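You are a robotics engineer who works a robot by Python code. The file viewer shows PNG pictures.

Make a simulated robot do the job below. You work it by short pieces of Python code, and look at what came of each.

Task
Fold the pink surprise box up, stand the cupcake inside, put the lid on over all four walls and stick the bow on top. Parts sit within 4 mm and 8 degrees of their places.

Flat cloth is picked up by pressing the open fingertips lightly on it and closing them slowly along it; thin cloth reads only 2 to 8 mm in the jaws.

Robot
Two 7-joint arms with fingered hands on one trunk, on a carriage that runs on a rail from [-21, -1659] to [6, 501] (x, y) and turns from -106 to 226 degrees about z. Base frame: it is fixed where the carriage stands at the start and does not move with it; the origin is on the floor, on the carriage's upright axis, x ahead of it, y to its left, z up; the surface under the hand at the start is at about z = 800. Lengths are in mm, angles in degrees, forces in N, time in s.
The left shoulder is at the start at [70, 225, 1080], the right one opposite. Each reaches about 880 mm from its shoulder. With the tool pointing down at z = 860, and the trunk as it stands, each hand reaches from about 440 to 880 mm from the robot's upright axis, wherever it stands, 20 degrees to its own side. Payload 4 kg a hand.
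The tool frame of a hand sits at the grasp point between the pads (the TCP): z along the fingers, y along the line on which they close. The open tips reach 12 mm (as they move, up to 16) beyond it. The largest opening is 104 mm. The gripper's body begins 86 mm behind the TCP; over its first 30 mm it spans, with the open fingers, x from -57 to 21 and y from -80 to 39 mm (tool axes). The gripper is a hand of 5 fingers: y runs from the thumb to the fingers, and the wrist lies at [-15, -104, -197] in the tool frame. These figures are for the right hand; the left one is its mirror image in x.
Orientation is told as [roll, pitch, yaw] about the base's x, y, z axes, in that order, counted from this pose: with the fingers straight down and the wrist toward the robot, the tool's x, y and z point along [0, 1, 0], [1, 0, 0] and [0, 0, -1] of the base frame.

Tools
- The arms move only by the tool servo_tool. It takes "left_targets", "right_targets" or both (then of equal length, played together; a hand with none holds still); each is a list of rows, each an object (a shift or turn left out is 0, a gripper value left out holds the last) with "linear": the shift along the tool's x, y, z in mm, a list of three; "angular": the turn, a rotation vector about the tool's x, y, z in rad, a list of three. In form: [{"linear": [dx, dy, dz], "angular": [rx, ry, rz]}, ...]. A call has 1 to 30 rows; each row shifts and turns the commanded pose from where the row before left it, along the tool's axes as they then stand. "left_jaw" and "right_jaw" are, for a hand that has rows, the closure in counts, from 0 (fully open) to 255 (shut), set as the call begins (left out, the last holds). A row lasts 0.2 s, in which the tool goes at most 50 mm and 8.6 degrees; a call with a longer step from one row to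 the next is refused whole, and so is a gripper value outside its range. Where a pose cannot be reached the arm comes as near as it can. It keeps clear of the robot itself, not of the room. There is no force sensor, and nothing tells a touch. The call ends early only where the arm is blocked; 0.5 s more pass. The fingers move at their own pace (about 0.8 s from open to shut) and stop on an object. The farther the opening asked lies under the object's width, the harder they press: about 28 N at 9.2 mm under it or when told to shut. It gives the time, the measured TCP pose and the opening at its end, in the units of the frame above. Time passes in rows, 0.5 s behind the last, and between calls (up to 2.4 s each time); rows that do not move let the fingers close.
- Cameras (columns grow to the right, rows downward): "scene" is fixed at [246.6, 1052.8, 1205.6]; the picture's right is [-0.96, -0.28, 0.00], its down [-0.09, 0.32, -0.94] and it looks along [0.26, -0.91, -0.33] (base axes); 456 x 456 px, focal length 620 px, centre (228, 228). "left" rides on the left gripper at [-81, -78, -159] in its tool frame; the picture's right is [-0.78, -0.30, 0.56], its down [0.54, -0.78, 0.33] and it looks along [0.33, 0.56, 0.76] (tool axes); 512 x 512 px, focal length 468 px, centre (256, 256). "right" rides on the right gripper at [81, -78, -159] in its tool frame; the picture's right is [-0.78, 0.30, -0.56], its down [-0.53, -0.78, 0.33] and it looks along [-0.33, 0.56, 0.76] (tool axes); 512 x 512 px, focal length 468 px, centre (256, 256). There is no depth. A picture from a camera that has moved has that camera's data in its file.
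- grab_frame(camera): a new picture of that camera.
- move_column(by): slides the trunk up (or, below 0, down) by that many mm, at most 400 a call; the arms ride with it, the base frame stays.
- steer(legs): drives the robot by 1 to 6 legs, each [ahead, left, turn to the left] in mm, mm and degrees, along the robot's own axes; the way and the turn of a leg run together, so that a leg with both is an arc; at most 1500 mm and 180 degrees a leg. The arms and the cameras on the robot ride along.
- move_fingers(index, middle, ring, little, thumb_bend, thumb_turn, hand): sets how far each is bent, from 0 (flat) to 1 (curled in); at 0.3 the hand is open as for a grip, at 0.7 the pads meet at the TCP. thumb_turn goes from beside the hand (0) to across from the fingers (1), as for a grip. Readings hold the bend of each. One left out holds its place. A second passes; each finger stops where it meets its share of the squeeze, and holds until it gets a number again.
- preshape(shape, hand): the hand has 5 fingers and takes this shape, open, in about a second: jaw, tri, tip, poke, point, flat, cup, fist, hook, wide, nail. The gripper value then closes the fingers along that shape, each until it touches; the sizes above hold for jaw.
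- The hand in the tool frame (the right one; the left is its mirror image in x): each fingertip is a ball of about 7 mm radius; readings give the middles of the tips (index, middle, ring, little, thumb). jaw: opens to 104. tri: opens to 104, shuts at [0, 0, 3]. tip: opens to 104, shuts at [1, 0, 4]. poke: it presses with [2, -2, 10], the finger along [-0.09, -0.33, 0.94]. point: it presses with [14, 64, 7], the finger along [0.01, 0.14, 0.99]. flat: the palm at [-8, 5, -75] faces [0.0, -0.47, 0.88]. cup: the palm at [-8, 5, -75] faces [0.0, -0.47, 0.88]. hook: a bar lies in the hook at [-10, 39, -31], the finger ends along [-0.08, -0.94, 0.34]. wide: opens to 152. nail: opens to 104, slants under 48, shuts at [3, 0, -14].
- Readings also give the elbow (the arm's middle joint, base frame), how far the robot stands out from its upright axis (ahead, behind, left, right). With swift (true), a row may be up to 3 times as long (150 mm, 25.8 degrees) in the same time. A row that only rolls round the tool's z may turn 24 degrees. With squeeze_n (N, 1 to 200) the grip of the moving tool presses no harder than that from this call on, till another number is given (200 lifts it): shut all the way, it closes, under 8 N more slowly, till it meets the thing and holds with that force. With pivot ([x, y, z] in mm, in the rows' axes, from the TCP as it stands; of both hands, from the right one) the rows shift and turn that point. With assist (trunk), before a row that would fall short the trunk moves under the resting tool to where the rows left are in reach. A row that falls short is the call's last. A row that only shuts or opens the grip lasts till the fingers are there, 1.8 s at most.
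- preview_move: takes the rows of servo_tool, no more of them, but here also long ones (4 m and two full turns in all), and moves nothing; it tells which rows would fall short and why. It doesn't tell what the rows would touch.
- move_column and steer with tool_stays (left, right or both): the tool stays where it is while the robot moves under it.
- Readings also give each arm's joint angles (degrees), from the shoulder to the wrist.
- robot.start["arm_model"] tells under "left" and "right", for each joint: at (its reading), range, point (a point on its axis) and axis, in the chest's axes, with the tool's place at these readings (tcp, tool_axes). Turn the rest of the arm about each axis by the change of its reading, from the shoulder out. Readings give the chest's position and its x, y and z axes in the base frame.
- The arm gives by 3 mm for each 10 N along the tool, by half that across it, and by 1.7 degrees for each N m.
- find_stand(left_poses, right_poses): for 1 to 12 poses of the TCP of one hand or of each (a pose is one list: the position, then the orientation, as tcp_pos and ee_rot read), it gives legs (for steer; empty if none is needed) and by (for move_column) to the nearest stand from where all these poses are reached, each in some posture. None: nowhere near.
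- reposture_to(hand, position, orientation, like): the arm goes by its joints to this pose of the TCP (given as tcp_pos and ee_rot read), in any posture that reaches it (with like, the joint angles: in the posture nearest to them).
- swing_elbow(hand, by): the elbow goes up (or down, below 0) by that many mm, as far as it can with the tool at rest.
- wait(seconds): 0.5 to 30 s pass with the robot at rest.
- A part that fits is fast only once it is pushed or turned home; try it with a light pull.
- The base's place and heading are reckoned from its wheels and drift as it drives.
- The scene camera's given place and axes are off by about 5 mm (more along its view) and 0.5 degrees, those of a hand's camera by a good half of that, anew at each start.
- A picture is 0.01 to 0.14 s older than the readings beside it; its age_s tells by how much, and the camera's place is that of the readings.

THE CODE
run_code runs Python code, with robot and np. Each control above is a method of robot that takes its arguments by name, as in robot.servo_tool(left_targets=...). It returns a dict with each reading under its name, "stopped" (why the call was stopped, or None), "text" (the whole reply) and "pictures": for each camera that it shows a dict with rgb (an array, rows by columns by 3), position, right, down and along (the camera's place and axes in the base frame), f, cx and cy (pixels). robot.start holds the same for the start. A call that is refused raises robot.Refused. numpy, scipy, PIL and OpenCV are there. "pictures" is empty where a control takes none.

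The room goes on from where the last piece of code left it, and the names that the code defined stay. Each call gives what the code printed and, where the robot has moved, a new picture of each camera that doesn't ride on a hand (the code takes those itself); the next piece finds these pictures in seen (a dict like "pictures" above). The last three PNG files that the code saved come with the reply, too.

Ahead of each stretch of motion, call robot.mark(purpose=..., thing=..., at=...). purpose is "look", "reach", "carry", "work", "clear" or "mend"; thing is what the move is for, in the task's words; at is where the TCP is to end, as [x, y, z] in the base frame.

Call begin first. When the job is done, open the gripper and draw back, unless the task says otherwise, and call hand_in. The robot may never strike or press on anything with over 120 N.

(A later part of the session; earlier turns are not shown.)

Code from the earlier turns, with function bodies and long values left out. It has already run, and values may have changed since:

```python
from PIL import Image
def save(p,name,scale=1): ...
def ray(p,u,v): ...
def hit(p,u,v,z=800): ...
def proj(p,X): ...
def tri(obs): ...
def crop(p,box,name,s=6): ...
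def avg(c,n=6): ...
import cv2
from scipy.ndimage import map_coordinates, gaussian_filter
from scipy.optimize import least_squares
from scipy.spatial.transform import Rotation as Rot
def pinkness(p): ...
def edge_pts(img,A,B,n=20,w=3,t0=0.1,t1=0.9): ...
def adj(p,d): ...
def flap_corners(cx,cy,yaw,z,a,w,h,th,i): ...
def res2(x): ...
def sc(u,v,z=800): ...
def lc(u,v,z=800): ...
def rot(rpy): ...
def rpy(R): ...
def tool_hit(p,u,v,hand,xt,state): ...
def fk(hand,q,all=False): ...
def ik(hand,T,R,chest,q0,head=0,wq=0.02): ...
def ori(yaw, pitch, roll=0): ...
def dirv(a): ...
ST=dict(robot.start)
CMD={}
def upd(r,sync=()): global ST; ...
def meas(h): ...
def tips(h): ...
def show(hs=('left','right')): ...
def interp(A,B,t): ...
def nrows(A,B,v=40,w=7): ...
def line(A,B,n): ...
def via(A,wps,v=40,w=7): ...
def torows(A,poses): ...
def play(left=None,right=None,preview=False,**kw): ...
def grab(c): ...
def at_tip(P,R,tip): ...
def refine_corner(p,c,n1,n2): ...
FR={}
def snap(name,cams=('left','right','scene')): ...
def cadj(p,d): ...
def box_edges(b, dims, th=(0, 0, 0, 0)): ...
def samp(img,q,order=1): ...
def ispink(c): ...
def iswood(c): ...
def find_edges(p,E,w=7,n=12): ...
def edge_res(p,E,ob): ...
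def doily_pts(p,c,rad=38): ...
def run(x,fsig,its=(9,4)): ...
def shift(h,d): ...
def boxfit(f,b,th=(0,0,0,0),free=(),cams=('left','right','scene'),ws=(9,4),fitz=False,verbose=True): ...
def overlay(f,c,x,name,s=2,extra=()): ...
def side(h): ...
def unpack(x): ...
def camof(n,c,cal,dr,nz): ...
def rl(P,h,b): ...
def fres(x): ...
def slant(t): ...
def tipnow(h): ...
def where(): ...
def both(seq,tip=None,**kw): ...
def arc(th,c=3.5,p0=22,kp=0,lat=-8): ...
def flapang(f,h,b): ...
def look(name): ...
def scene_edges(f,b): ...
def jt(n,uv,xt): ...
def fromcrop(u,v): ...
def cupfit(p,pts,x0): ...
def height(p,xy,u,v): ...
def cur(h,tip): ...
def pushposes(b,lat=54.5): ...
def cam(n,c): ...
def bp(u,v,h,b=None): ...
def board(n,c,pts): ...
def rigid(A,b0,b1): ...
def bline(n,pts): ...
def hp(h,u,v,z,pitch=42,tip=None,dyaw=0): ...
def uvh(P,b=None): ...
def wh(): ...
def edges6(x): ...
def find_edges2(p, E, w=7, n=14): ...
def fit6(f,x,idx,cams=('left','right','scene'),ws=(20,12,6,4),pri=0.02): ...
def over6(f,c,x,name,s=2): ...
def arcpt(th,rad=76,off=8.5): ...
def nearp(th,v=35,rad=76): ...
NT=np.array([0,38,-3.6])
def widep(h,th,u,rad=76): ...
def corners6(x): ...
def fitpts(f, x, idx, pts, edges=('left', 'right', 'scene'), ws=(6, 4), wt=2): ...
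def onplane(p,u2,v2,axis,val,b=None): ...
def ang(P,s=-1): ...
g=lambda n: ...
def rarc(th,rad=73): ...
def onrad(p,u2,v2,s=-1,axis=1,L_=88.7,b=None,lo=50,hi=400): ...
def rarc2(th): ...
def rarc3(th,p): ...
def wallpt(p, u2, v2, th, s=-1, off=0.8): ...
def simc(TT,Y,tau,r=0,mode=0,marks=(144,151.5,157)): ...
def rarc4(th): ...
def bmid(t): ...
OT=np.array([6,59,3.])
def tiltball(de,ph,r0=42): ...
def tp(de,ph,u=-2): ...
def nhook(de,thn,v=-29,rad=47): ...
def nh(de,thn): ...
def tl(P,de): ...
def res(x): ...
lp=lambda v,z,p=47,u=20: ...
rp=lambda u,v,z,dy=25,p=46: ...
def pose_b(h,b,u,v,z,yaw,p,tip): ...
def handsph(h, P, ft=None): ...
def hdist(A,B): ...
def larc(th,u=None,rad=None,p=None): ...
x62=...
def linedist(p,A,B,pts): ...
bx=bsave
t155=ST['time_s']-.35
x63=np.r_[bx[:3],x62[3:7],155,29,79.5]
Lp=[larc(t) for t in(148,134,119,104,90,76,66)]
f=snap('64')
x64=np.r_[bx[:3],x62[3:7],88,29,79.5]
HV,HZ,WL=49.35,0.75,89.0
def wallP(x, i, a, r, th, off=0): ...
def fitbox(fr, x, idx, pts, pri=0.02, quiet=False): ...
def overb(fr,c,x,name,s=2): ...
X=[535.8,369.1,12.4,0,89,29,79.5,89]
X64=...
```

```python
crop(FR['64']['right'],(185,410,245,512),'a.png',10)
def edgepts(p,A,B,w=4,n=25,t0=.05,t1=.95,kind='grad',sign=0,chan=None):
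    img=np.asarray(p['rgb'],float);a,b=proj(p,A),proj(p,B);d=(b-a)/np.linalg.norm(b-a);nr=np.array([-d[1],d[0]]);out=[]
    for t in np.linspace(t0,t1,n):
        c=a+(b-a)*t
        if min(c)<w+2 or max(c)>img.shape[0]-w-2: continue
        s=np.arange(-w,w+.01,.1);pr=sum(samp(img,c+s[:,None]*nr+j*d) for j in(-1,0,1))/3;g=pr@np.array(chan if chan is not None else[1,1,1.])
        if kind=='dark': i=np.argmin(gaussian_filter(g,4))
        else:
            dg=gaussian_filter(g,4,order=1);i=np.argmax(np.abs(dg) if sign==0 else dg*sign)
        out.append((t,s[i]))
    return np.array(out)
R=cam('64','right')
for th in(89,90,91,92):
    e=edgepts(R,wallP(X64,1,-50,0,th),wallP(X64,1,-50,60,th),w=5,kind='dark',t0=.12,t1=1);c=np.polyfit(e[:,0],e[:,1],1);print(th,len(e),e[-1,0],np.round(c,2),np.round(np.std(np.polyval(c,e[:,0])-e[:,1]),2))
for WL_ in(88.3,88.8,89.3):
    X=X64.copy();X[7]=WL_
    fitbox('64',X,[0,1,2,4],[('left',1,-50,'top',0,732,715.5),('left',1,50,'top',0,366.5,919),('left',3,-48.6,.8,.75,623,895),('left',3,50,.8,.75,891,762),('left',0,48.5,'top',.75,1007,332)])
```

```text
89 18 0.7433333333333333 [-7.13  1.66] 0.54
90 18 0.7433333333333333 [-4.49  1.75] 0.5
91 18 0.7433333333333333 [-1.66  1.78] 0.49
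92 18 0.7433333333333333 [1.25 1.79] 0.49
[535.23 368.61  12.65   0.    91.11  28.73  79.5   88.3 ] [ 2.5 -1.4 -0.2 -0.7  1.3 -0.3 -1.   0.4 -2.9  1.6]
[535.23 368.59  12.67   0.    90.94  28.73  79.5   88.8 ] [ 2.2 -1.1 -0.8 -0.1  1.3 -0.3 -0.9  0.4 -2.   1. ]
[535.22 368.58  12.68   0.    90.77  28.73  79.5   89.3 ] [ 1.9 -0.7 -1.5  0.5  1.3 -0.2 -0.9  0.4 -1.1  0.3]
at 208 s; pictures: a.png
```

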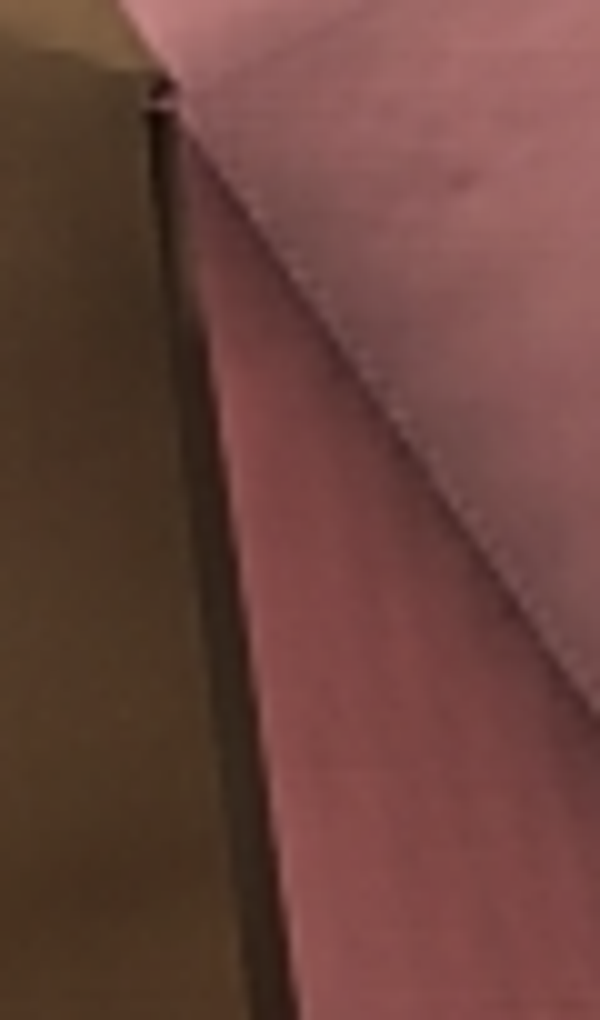

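```python
XB=np.array([535.4,368.6,12.6,0,91.2,29,79.3,89.]);bx[:3]=XB[:3]
def walldist(S_,x,i):
    o=dirv(x[2]+90*i);s=dirv(x[2]+90*i+90);t=np.radians(x[3+i]);z=np.array([0,0,1.]);e=o*np.cos(t)+z*np.sin(t);H=wallP(x,i,0,0,0);w=50 if i%2 else 48.5
    d=S_[:,:3]-H;q=np.outer(np.clip(d@s,-w,w),s)+np.outer(np.clip(d@e,0,x[7]),e);D=np.linalg.norm(d-q,axis=1)-S_[:,3]-.75;return round(float(D.min()),1),int(D.argmin())
def boarddist(S_):
    n=np.array([-np.cos(np.radians(30))*.996,np.cos(np.radians(30))*.085,np.sin(np.radians(30))]);m=(S_[:,1]-S_[:,3]<450)
    D=(S_[:,:3]-[689,231,800])@n-S_[:,3];return round(float(D[m].min()),1) if m.any() else 99
def cakedist(S_,c=(362.5,303.4)):
    pr=[(0,21),(15,24),(30,27),(38,25),(45,21),(55,13),(62,8),(74,5)];D=[np.hypot(np.maximum(np.hypot(S_[:,0]-c[0],S_[:,1]-c[1])-r_,0),S_[:,2]-800-z)-S_[:,3] for z,r_ in pr];return round(float(np.min(D)),1)
def check(Lp,Rp,x,fl=None,fr=None,xs=None):
    n=max(len(Lp),len(Rp));Lp=Lp+[Lp[-1]]*(n-len(Lp));Rp=Rp+[Rp[-1]]*(n-len(Rp))
    for k in range(n):
        A,B=handsph('left',Lp[k],fl),handsph('right',Rp[k],fr);xx=x if xs is None else xs[min(k,len(xs)-1)]
        print(k,'hh',hdist(A,B)[0],'L',[walldist(A,xx,i)[0] for i in range(4)],boarddist(A),cakedist(A),'R',[walldist(B,xx,i)[0] for i in range(4)],boarddist(B),cakedist(B))
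HT2=np.array([8.,20.5,3.2])
def rarc5(th,u=-8):
    r_,z=arcpt(th,72,8.6);return hp('right',u,-(r_-.6),z-.7,56-3*np.clip((th-125)/30,0,1),tip=HT2)
rp=lambda u,v,z,dy=25,p=46:hp('right',u,v,z,p,tip=HT2,dyaw=dy)
Rp=via(CMD['right'],[(*rp(99,6,24),20),rp(104,-45,45),rp(92,-88,62,20,50),rp(40,-96,68,8,54),rarc5(68)],v=38)
lp=lambda u,v,z,dy=-25,p=47:hp('left',u,v,z,p,dyaw=dy)
Lp=via(CMD['left'],[lp(55,104,55,-8,50),lp(98,92,50,-18,48),lp(108,45,38),lp(102,0,22),(*lp(100,-8,12),12),(*lp(100,-8,3.8),5)],v=34)
check(Lp,Rp,XB);play(left=Lp,right=Rp,preview=True)
print(hdist(handsph('left',Lp[-1]),handsph('right',rarc5(156.5))),hdist(handsph('left',Lp[-1]),handsph('right',rarc5(140))),walldist(handsph('right',rarc5(156.5)),XB,1))
```

```text
0 hh 64.3 L [69.2, 33.3, 88.0, 139.6] 99 193.7 R [9.1, 53.6, 122.6, 14.9] 40.5 222.5
1 hh 48.1 L [66.1, 35.2, 100.1, 141.4] 99 210.2 R [19.2, 54.5, 126.3, 14.8] 45.2 223.9
2 hh 42.3 L [60.7, 32.5, 112.9, 136.7] 99 226.4 R [29.7, 74.7, 136.8, 15.5] 41.8 231.4
3 hh 45.0 L [55.8, 37.6, 128.1, 134.7] 99 243.5 R [40.2, 97.1, 149.6, 30.4] 38.3 241.5
4 hh 42.2 L [40.0, 22.4, 123.6, 113.5] 48.1 239.2 R [51.0, 113.8, 149.5, 38.9] 39.4 242.5
5 hh 43.4 L [29.8, 19.8, 122.2, 93.3] 36.0 236.8 R [67.3, 131.9, 151.2, 39.3] 39.2 245.4
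6 hh 49.4 L [21.8, 11.1, 115.2, 70.9] 28.6 228.1 R [72.1, 130.7, 131.7, 23.1] 55.7 220.0
7 hh 60.5 L [13.8, 15.5, 110.3, 49.8] 21.2 219.7 R [77.4, 133.8, 114.7, 22.6] 73.1 195.4
8 hh 72.6 L [8.8, 15.7, 108.3, 45.4] 18.5 218.1 R [79.1, 128.1, 95.2, 17.2] 91.6 168.3
9 hh 84.9 L [3.8, 16.3, 106.5, 41.2] 15.8 216.7 R [87.3, 122.3, 78.3, 11.9] 110.5 141.9
10 hh 85.2 L [-0.3, 16.3, 106.0, 40.6] 13.7 216.9 R [87.3, 122.3, 78.3, 11.9] 110.5 141.9
11 hh 85.2 L [-4.4, 16.3, 105.6, 40.1] 11.7 217.3 R [87.3, 122.3, 78.3, 11.9] 110.5 141.9
every row is in reach
left fingertips at the last pose, as now bent (base frame): [[634.0, 383.0, 803.0], [619.0, 370.0, 808.0], [604.0, 378.0, 809.0], [593.0, 398.0, 809.0], [732.0, 350.0, 897.0]]
right fingertips at the last pose, as now bent (base frame): [[546.0, 286.0, 869.0], [535.0, 253.0, 913.0], [521.0, 244.0, 920.0], [511.0, 238.0, 924.0], [642.0, 286.0, 949.0]]
(np.float64(-5.8), 27, 8) (np.float64(0.7), 27, 8) (25.1, 47)
at 208 s; pictures: scene
```

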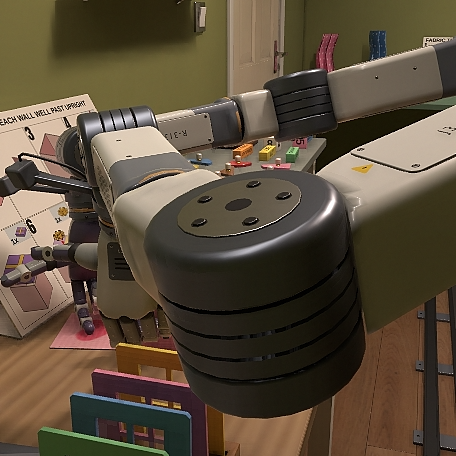

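```python
def rarc5(th,u=-14):
    r_,z=arcpt(th,72-12*np.clip((th-105)/50,0,1),8.6);return hp('right',u,-(r_-.6),z-.7,57,tip=HT2)
Rp=via(CMD['right'],[(*rp(99,6,24),20),rp(104,-45,45),rp(92,-88,62,20,50),rp(40,-96,68,8,54),rarc5(68)],v=38)
Lp=via(CMD['left'],[lp(55,104,55,-8,50),lp(97,92,50,-18,48),lp(105,45,38,p=48),lp(99,6,22,p=48),(*lp(97,-2,12,p=48),12),(*lp(97,-2,3.8,p=48),5)],v=34)
print([hdist(handsph('left',Lp[-1]),handsph('right',rarc5(t))) for t in(130,140,150,156.5)])
robot.mark(purpose='mend',thing='right wall of the box',at=[float(v) for v in Rp[-1][0]])
r=play(left=Lp,right=Rp);wh()
f=snap('65');overb('65','left',XB,'a.png');overb('65','right',XB,'b.png')
```

```text
[(np.float64(26.0), 27, 8), (np.float64(20.2), 27, 8), (np.float64(18.0), 27, 8), (np.float64(18.1), 27, 8)]
left index [96.89 -3.61  9.78] thumb [184.21 -53.65 101.49] err [-1.1  0.4  3.6] tool [-1.7 35.3 -4. ]
right index [-12.61 -84.84  64.17] thumb [  79.69 -104.98  148.12] err [ 0.  -0.1 -0.4] tool [ 9.3 20.6  2.7]
at 211 s; pictures: scene, a.png, b.png
```

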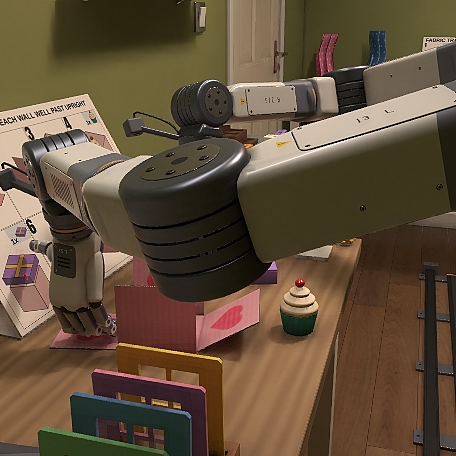

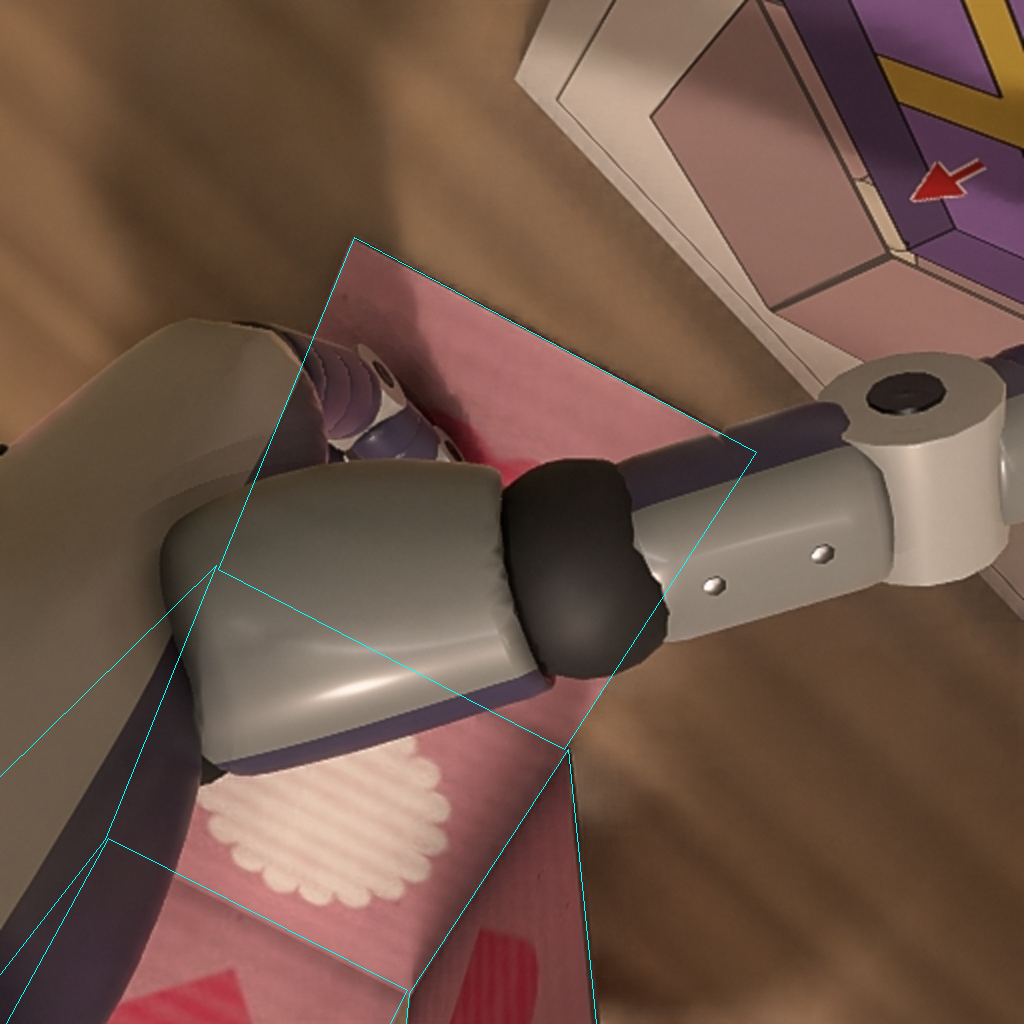

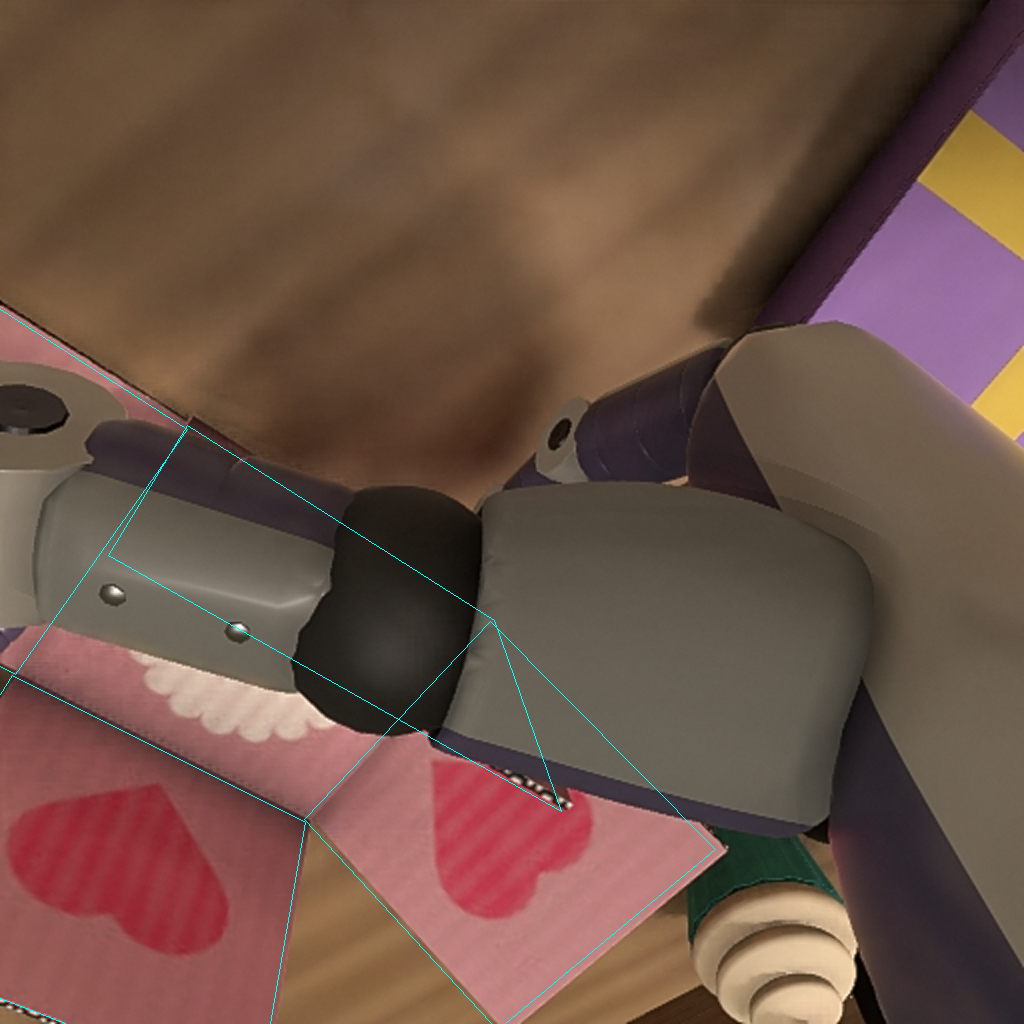

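```python
robot.mark(purpose='mend',thing='right wall of the box',at=[float(v) for v in rarc5(157)[0]])
r=play(right=[rarc5(t) for t in(82,97,112,126,139,149,157)]);wh();t155=ST['time_s']-.35
f=snap('66');X=XB.copy();X[6]=155;overb('66','left',X,'a.png')
r=upd(robot.wait(seconds=3.9));print(ST['time_s']-t155)
Rp=[rarc5(t) for t in(148,134,119,104,90,76,68)]
robot.mark(purpose='clear',thing='right wall of the box',at=[float(v) for v in Rp[-1][0]])
r=play(right=Rp);wh()
f=snap('67');X[6]=89;overb('67','left',X,'b.png');overb('67','right',X,'c.png')
def edgeangle(fr,c,x,i,a,r1,ths,**kw):
    p=cam(fr,c);o=[]
    for th in ths:
        e=edgepts(p,wallP(x,i,a,0,th),wallP(x,i,a,r1,th),**kw);c_=np.polyfit(e[:,0],e[:,1],1);o.append((th,len(e),round(c_[0],2),round(c_[1],2),round(np.std(np.polyval(c_,e[:,0])-e[:,1]),2)))
    return o
print(edgeangle('65','left',XB,3,50,55,(78,79,80,81),w=5,kind='dark',t0=.1,t1=1))
print(edgeangle('67','left',XB,3,50,55,(87,88,89,90,91,92),w=5,kind='dark',t0=.1,t1=1))
```

```text
left index [96.87 -3.71  9.88] thumb [184.18 -53.75 101.59] err [-1.1  0.3  3.7] tool [-1.7 35.3 -4. ]
right index [-11.89   0.84  35.06] thumb [ 81.42 -20.21 117.22] err [ 1.7 -2.1  0.9] tool [ 8.3 18.6  2.5]
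4.25
left index [96.89 -3.61  9.78] thumb [184.24 -53.81 101.37] err [-1.1  0.4  3.6] tool [-1.7 35.3 -4. ]
right index [-12.36 -83.52  64.26] thumb [  79.85 -104.41  147.97] err [ 0.2  0.6 -0.5] tool [ 9.4 20.1  3.1]
[(78, 25, np.float64(1.53), np.float64(-0.24), np.float64(0.94)), (79, 25, np.float64(-0.22), np.float64(-0.33), np.float64(1.0)), (80, 25, np.float64(-2.56), np.float64(-0.19), np.float64(0.9)), (81, 25, np.float64(-4.75), np.float64(-0.14), np.float64(0.76))]
[(87, 25, np.float64(-14.21), np.float64(7.6), np.float64(2.32)), (88, 25, np.float64(-12.99), np.float64(7.42), np.float64(2.66)), (89, 25, np.float64(-2.85), np.float64(5.16), np.float64(2.61)), (90, 25, np.float64(1.5), np.float64(2.65), np.float64(1.21)), (91, 25, np.float64(-1.14), np.float64(2.82), np.float64(1.22)), (92, 25, np.float64(-3.89), np.float64(3.05), np.float64(1.48))]
at 219 s; pictures: scene, a.png, b.png, c.png
```

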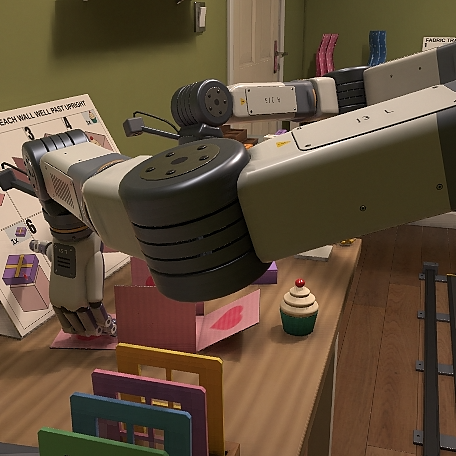

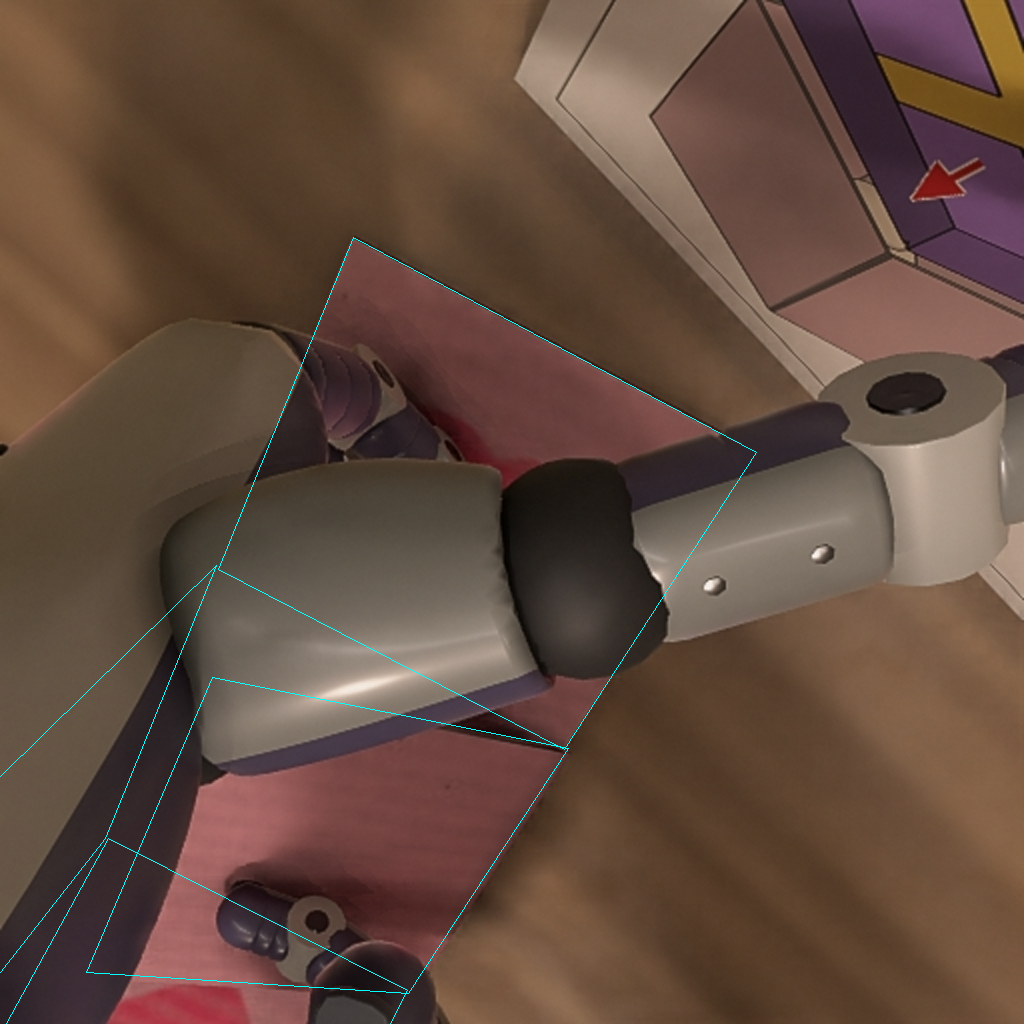

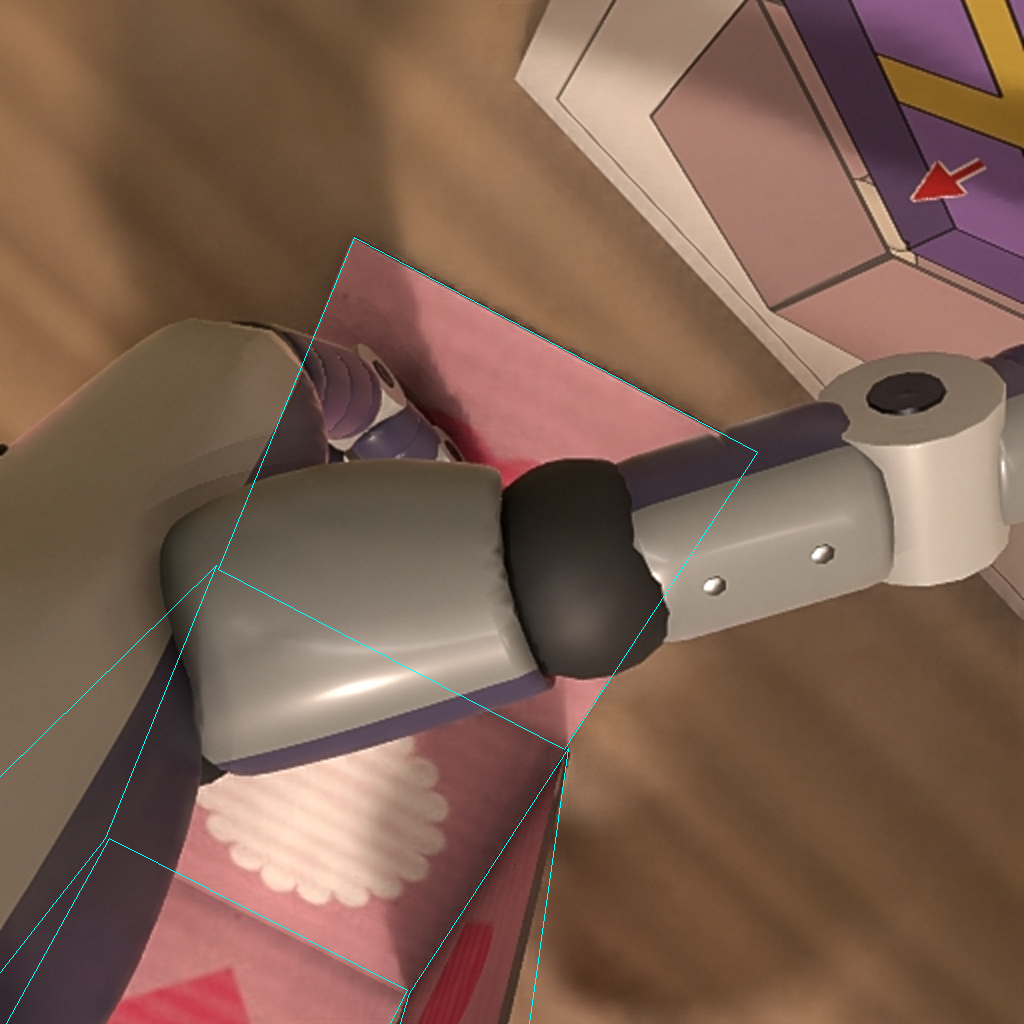

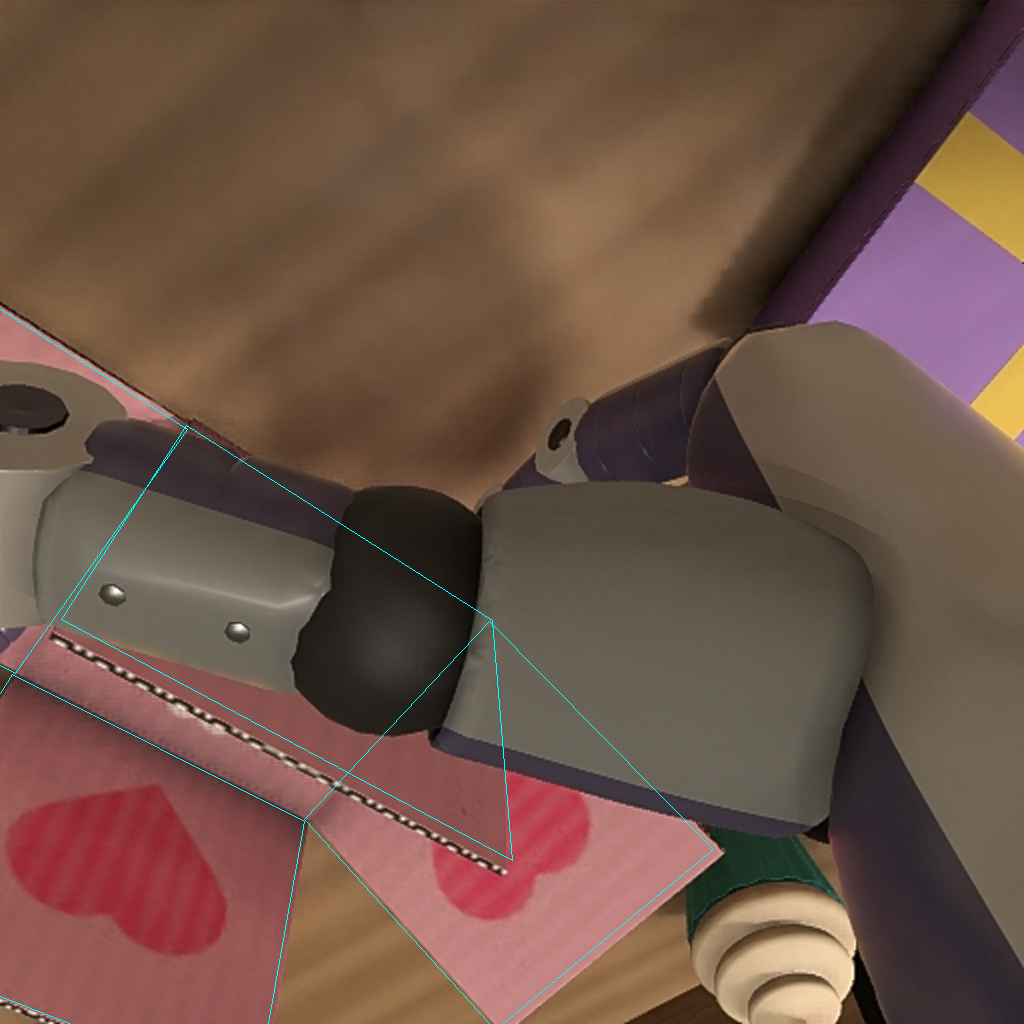

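```python
XB=fitbox('67',np.r_[XB[:6],92,89],[0,1,2,4,5,6],[('right',3,50,'top',0,52,635),('right',3,-50,'top',0,507,873),('right',2,48.5,'top',.75,723,851),('right',1,48.6,.8,.75,305,822),('left',0,48.5,'top',.75,354,238),('left',3,50,0,0,568,750),('left',3,-48.6,.8,.75,408,992)])
print(edgeangle('67','right',XB,1,50,70,(90,91,92),w=4,t0=.1,t1=1,sign=0,chan=[1,-1,1]))
print(edgeangle('67','left',XB,3,50,55,(91,92,93),w=4,t0=.1,t1=1,sign=0,chan=[1,-1,1]))
XB[4]=91.2;bx[:3]=XB[:3]
def pushsim(path,b,c,mu,com=(1,0),rf=8):
    # finger (radius rf) on the edge v=+48.5 of the near flap, pushing toward -v
    b=np.array(b,float);out=[]
    for P,Q in zip(path,path[1:]):
        for t in np.linspace(0,1,21)[1:]:
            F=P+(Q-P)*t;q=uvh([*F,0],b)[:2];pen=48.5+rf-q[1]
            if pen<=0: continue
            rr=np.array([q[0]-com[0],48.5-com[1]]);dv=np.array([(Q-P)@dirv(b[2])[:2],(Q-P)@dirv(b[2]+90)[:2]])/20
            J=np.array([-rr[1],rr[0]]);M=np.eye(2)+np.outer(J,J)/c**2
            f_=np.linalg.solve(M,[dv[0],-pen])
            if abs(f_[0])>mu*abs(f_[1]):
                f_=np.array([np.sign(f_[0])*mu,-1.]);f_*=-pen/(M@f_)[1]
            w=J@f_/c**2;d=dirv(b[2])*f_[0]+dirv(b[2]+90)*f_[1];b[:2]+=d[:2];b[2]+=np.degrees(w)
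        out.append((b.copy(),uvh([*Q,0],b)[0]))
    return out
def pullpath(b,rot_,piv=(34,-8),u0=-103,n=11):
    pv=bp(*piv,0,b)[:2];P=bp(u0,56.5,0,b)[:2]-pv;ts=np.r_[0,.04,np.linspace(.12,.96,n-2),1]
    return [pv+Rot.from_euler('z',rot_*t,degrees=True).as_matrix()[:2,:2]@P for t in ts]
for piv in((45,0),(30,-12)):
    path=pullpath(XB[:3],66,piv)
    for c in(55,70,85):
        for mu in(.3,.8):
            o=pushsim(path,XB[:3],c,mu);print(piv,c,mu,np.round(o[-1][0]),np.round([x_[1] for x_ in o[::3]]+[o[-1][1]]))
```

```text
[534.83 367.92  12.8    0.    71.9   28.87  91.73  89.  ] [ 1.2  0.3 -1.5 -0.9 -3.  -0.8 -0.3 -0.5 -1.1  1.6  0.5  0.5  0.8  0.8]
[(90, 23, np.float64(-0.88), np.float64(-1.15), np.float64(0.39)), (91, 23, np.float64(-0.29), np.float64(-0.87), np.float64(0.57)), (92, 23, np.float64(0.78), np.float64(-0.85), np.float64(0.59))]
[(91, 25, np.float64(2.01), np.float64(-0.19), np.float64(1.31)), (92, 25, np.float64(6.33), np.float64(-1.87), np.float64(1.04)), (93, 25, np.float64(4.19), np.float64(-1.92), np.float64(1.01))]
(45, 0) 55 0.3 [556. 340.  87.] [-103. -100.  -98.  -99. -100.]
(45, 0) 55 0.8 [553. 336.  89.] [-103. -100.  -97.  -94.  -94.]
(45, 0) 70 0.3 [566. 327.  80.] [-103. -100.  -97.  -95.  -94.]
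(45, 0) 70 0.8 [566. 327.  80.] [-103. -100.  -97.  -94.  -94.]
(45, 0) 85 0.3 [578. 316.  72.] [-103. -100.  -98.  -95.  -95.]
(45, 0) 85 0.8 [578. 316.  72.] [-103. -100.  -98.  -95.  -95.]
(30, -12) 55 0.3 [549. 343.  80.] [-103. -104. -106. -109. -109.]
(30, -12) 55 0.8 [542. 337.  83.] [-103. -101.  -99.  -98.  -98.]
(30, -12) 70 0.3 [555. 329.  75.] [-103. -104. -104. -102. -102.]
(30, -12) 70 0.8 [550. 325.  77.] [-103. -100.  -97.  -95.  -94.]
(30, -12) 85 0.3 [563. 317.  68.] [-103. -104. -102. -100.  -99.]
(30, -12) 85 0.8 [561. 314.  69.] [-103. -100.  -98.  -96.  -95.]
at 219 s; pictures: none, as the robot has not moved
```

```python
XB[4]=91.2;XB[6]=91.7
b0=XB[:3].copy();b1=b0+[-6,35,0]
Lp=[shift('left',np.r_[(b1-b0)[:2]*t,0]) for t in(.12,.4,.7,.93,1)]
XN=np.r_[b1,XB[3:]];bx[:3]=b1
ro=lambda u,v,z,p=38,dy=0:hp('right',u,v,z,p,tip=OT,dyaw=dy)
Rp=via(CMD['right'],[ro(-50,-122,55,50),ro(-98,-85,70,44),ro(-108,-10,74,40),ro(-105,50,66),ro(-104,66,52)],v=30)
ftR=np.array(ST['right_fingertips']);ftO=ftR.copy();ftO[0]=OT
xs=[np.r_[b0+(b1-b0)*t,XB[3:]] for t in(.12,.4,.7,.93,1)]
check(Lp,Rp,XN,fr=ftO,xs=xs)
play(left=Lp,right=Rp,preview=True)
```

```text
0 hh 87.3 L [-2.7, 12.2, 103.4, 41.6] 16.9 216.6 R [97.4, 140.4, 60.9, 43.9] 138.2 123.7
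1 hh 87.9 L [-2.7, 12.2, 103.4, 41.6] 19.0 219.3 R [115.7, 140.9, 62.7, 44.9] 161.3 111.4
2 hh 90.6 L [-2.7, 12.2, 103.4, 41.6] 21.4 222.7 R [130.6, 139.9, 59.0, 45.7] 180.9 96.3
3 hh 93.4 L [-2.7, 12.2, 103.4, 41.6] 23.1 224.8 R [145.2, 138.3, 53.5, 49.1] 200.6 79.9
4 hh 94.6 L [-2.7, 12.2, 103.4, 41.6] 23.7 225.5 R [158.8, 131.8, 44.0, 53.0] 220.2 64.4
5 hh 79.9 L [-2.7, 12.2, 103.4, 41.6] 23.7 225.5 R [158.7, 111.4, 30.4, 44.8] 230.5 55.3
6 hh 69.9 L [-2.7, 12.2, 103.4, 41.6] 23.7 225.5 R [161.9, 91.2, 28.2, 44.7] 240.8 55.5
7 hh 66.0 L [-2.7, 12.2, 103.4, 41.6] 23.7 225.5 R [165.5, 73.8, 27.8, 49.6] 251.1 64.8
8 hh 63.9 L [-2.7, 12.2, 103.4, 41.6] 23.7 225.5 R [163.5, 60.4, 25.9, 54.6] 254.3 75.8
9 hh 65.8 L [-2.7, 12.2, 103.4, 41.6] 23.7 225.5 R [161.5, 50.8, 24.1, 64.8] 273.2 89.0
10 hh 66.8 L [-2.7, 12.2, 103.4, 41.6] 23.7 225.5 R [159.5, 46.1, 22.3, 78.6] 276.3 101.5
11 hh 64.6 L [-2.7, 12.2, 103.4, 41.6] 23.7 225.5 R [154.6, 41.9, 17.4, 90.1] 272.6 105.9
every row is in reach
left fingertips at the last pose, as now bent (base frame): [[624.0, 421.0, 806.0], [608.0, 411.0, 810.0], [594.0, 418.0, 810.0], [583.0, 438.0, 809.0], [721.0, 392.0, 897.0]]
right fingertips at the last pose, as now bent (base frame): [[409.0, 475.0, 876.0], [394.0, 459.0, 930.0], [379.0, 453.0, 939.0], [369.0, 448.0, 943.0], [498.0, 503.0, 962.0]]
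at 219 s; pictures: scene
```

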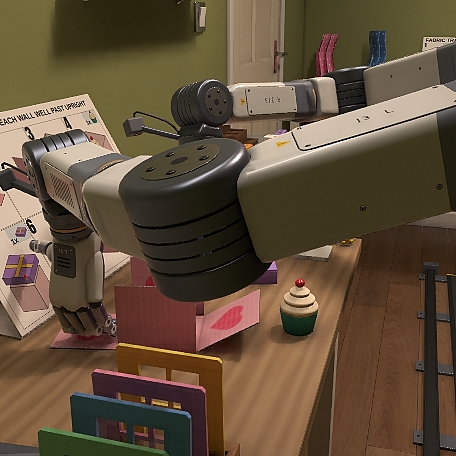

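```python
robot.mark(purpose='reach',thing='near flap of the box',at=[float(v) for v in Rp[-1][0]])
upd(robot.move_fingers(hand='right',index=0.3))
r=play(left=Lp,right=Rp);wh();print(ST['right_bend'],ST['right_joint angles'],ST['left_elbow'])
f=snap('68');overb('68','left',XN,'a.png');overb('68','right',XN,'b.png')
```

```text
left index [99.96 -5.44 10.14] thumb [186.93 -55.63 102.1 ] err [ 1.2 -1.6  4. ] tool [-1.7 35.3 -4. ]
right index [-104.65   68.21   52.37] thumb [ -7.46 104.14 161.32] err [-0.4  0.  -0.6] tool [ 5.7 56.7  3.5]
[0.31, 0.93, 0.95, 0.96, 0.34, 0.16] [77.1, -1.4, -86.9, 95.4, -102.5, 93.5, -6.9] [373.2, 672.9, 1065.9]
at 223 s; pictures: scene, a.png, b.png
```

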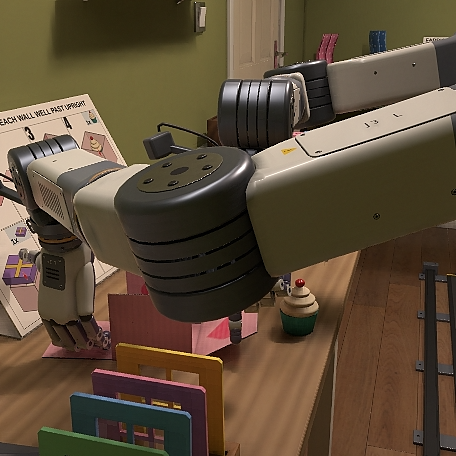

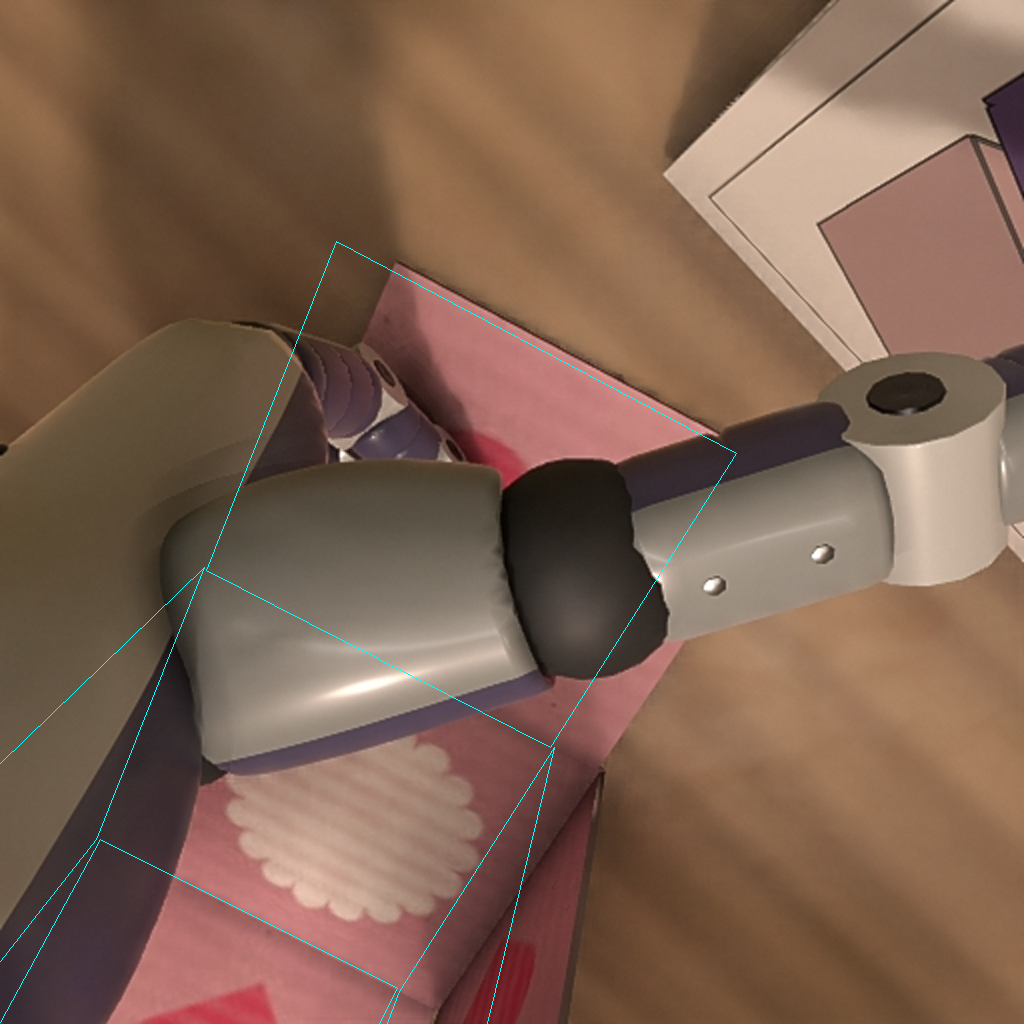

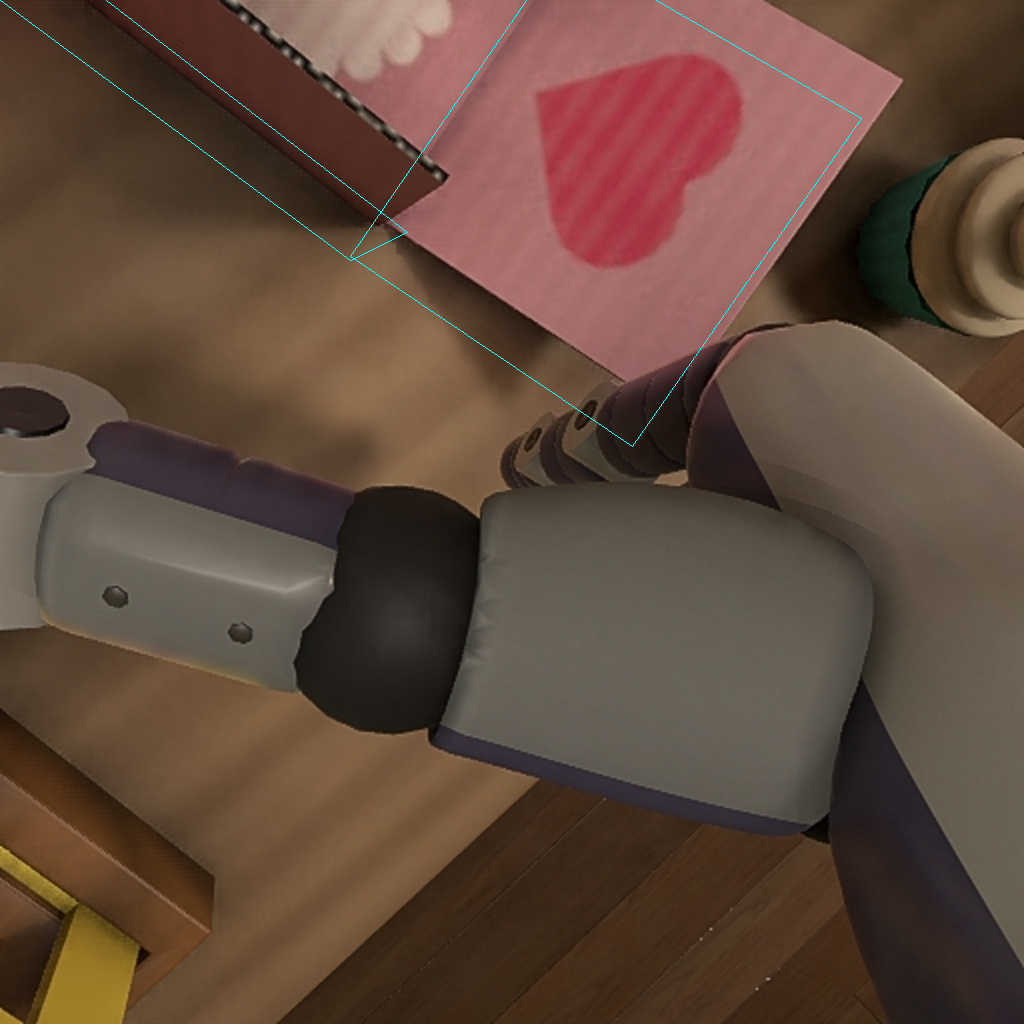

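```python
XB=fitbox('68',XN,[0,1,2,4,5],[('right',1,50,'top',0,447,178),('right',1,50,0,-.75,381,227),('right',2,48.5,'top',.75,903,80),('left',0,48.5,'top',.75,396,263),('left',3,50,0,0,602,772),('left',3,-48.6,.8,.75,436,1012)])
bx[:3]=XB[:3]
path=pullpath(XB[:3],66,(34,-9),n=12)
for c in(55,70,85):
    o=pushsim(path,XB[:3],c,.5);print(c,np.round(o[-1][0]))
o=pushsim(path,XB[:3],70,.5);xs=[XB]*3+[np.r_[b_,XB[3:]] for b_,_ in o];bf=o[-1][0]
yaw0=XB[2]-90
def rw(P,z,yaw,p): return at_tip([P[0],P[1],800+z],ori(yaw,p),OT)
off=dirv(yaw0+180)[:2]*3.5
Rp=[rw(bp(-103,74,0),38,yaw0,38),rw(bp(-103,68,0),24,yaw0,38),rw(path[0]+off+dirv(XB[2]+90)[:2]*2,20,yaw0,38)]+[rw(P+off,20,yaw0,38) for P in path[1:]]
def lw(P,z,yaw,p=47): return at_tip([P[0],P[1],800+z],ori(yaw,p),NT)
l0=CMD['left'][0]+CMD['left'][1]@np.array(NT);y0=rpy(CMD['left'][1])[2];print(l0,y0,bf)
Lf=bp(135,-19,0,bf)
Lp=[lw(l0,14,y0),lw(l0+[5,6,0],28,y0),lw(l0+[12,20,0],36,y0)]+[lw(P,36,y0) for P in[l0+[16,32,0],l0+[18,44,0]]]
A_=l0+[18,44,0]
Lp+=[lw((1-t)**2*A_+2*t*(1-t)*np.array([640,500,0])+t*t*Lf,36-6*t,y0+(bf[2]-y0)*t) for t in np.linspace(0,1,12)[1:]]
check(Lp,Rp,XB,xs=xs);play(left=Lp,right=Rp,preview=True)
```

```text
[531.17 390.09  12.44   0.    90.48  29.09  91.7   89.  ] [-0.2 -0.2 -1.9 -1.9 -4.2 -1.9 -1.2  5.3 -1.4  0.9 -0.2 -0.8]
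55 [543. 361.  83.]
70 [551. 348.  77.]
85 [561. 337.  69.]
[624.5  422.81 803.8 ] 77.59999999999998 [550.8  347.51  77.19]
0 hh 59.4 L [7.4, 7.9, 105.0, 55.3] 28.9 224.8 R [151.7, 39.0, 16.3, 96.4] 265.1 95.6
1 hh 66.8 L [21.4, 12.0, 114.0, 62.3] 32.0 231.8 R [146.0, 38.3, 3.8, 89.3] 256.5 84.0
2 hh 78.7 L [29.4, 20.4, 125.8, 77.6] 31.0 244.8 R [140.4, 39.4, -1.2, 83.5] 253.0 77.2
3 hh 87.5 L [29.4, 32.3, 136.0, 89.1] 28.4 254.2 R [137.6, 40.7, -3.2, 82.1] 253.2 69.2
4 hh 98.5 L [29.4, 46.1, 148.9, 98.6] 27.6 262.2 R [133.8, 42.0, -3.2, 82.9] 243.9 57.1
5 hh 107.7 L [29.0, 54.0, 158.1, 100.8] 28.4 264.5 R [130.4, 38.3, -3.2, 83.9] 235.2 43.4
6 hh 114.8 L [29.3, 61.3, 164.8, 101.9] 29.7 265.9 R [128.1, 33.4, -3.2, 85.2] 233.0 31.8
7 hh 121.5 L [30.0, 68.0, 170.5, 101.8] 31.5 266.3 R [127.1, 30.9, -3.1, 86.6] 229.3 20.3
8 hh 127.9 L [30.3, 73.8, 175.1, 100.7] 33.7 265.6 R [127.1, 31.5, -3.0, 87.3] 224.2 11.8
9 hh 133.5 L [29.8, 78.7, 178.5, 98.6] 36.4 263.9 R [127.6, 33.7, -2.8, 77.5] 217.7 10.8
10 hh 138.5 L [29.8, 82.6, 180.4, 95.6] 39.6 261.2 R [128.4, 35.0, -2.6, 68.2] 209.9 20.1
11 hh 142.6 L [28.6, 85.5, 180.9, 91.7] 43.3 257.4 R [129.8, 35.9, -2.3, 59.6] 200.9 32.4
12 hh 146.0 L [26.8, 87.2, 180.1, 87.1] 47.4 252.6 R [131.6, 34.9, -2.1, 51.9] 190.7 45.1
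13 hh 148.7 L [25.1, 87.8, 178.0, 81.8] 52.0 246.7 R [133.6, 33.6, -1.8, 45.3] 179.6 58.7
14 hh 147.0 L [24.0, 83.7, 173.5, 78.3] 57.1 239.7 R [133.1, 33.1, -1.7, 42.9] 174.6 64.9
15 hh 141.7 L [23.4, 75.9, 167.9, 76.1] 62.6 231.6 R [133.1, 33.1, -1.7, 42.9] 174.6 64.9
every row is in reach
left fingertips at the last pose, as now bent (base frame): [[599.0, 473.0, 832.0], [584.0, 465.0, 836.0], [569.0, 471.0, 836.0], [558.0, 491.0, 835.0], [696.0, 442.0, 923.0]]
right fingertips at the last pose, as now bent (base frame): [[474.0, 272.0, 821.0], [455.0, 286.0, 898.0], [440.0, 280.0, 907.0], [430.0, 275.0, 911.0], [561.0, 329.0, 930.0]]
at 223 s; pictures: scene
```

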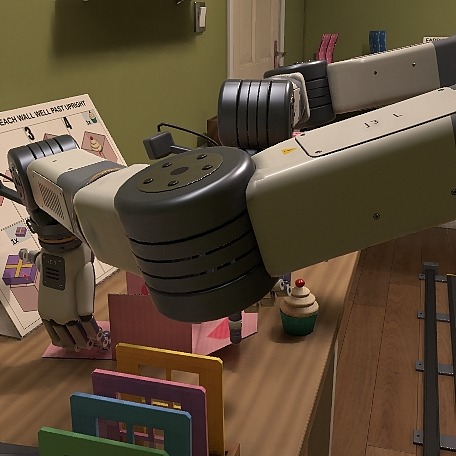

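```python
path=pullpath(XB[:3],67,(36,-9),u0=-98,n=12)
o=pushsim(path,XB[:3],70,.5);bf=o[-1][0];print(bf)
off=dirv(yaw0+180)[:2]*2
Rp=[rw(bp(-99,74,0),38,yaw0,38),rw(bp(-98,68,0),24,yaw0,38),rw(path[0]+off+dirv(XB[2]+90)[:2]*3,20,yaw0,38)]+[rw(P+off,20,yaw0,38) for P in path[1:]]
print(min(cakedist(handsph('right',P)) for P in Rp))
robot.mark(purpose='work',thing='pink box',at=[float(v) for v in Rp[-1][0]])
r=play(left=Lp,right=Rp)
f=snap('69');XN=np.r_[bf,XB[3:]];overb('69','left',XN,'a.png');overb('69','right',XN,'b.png')
```

```text
[552.95 345.35  78.18]
15.0
at 227 s; pictures: scene, a.png, b.png
```

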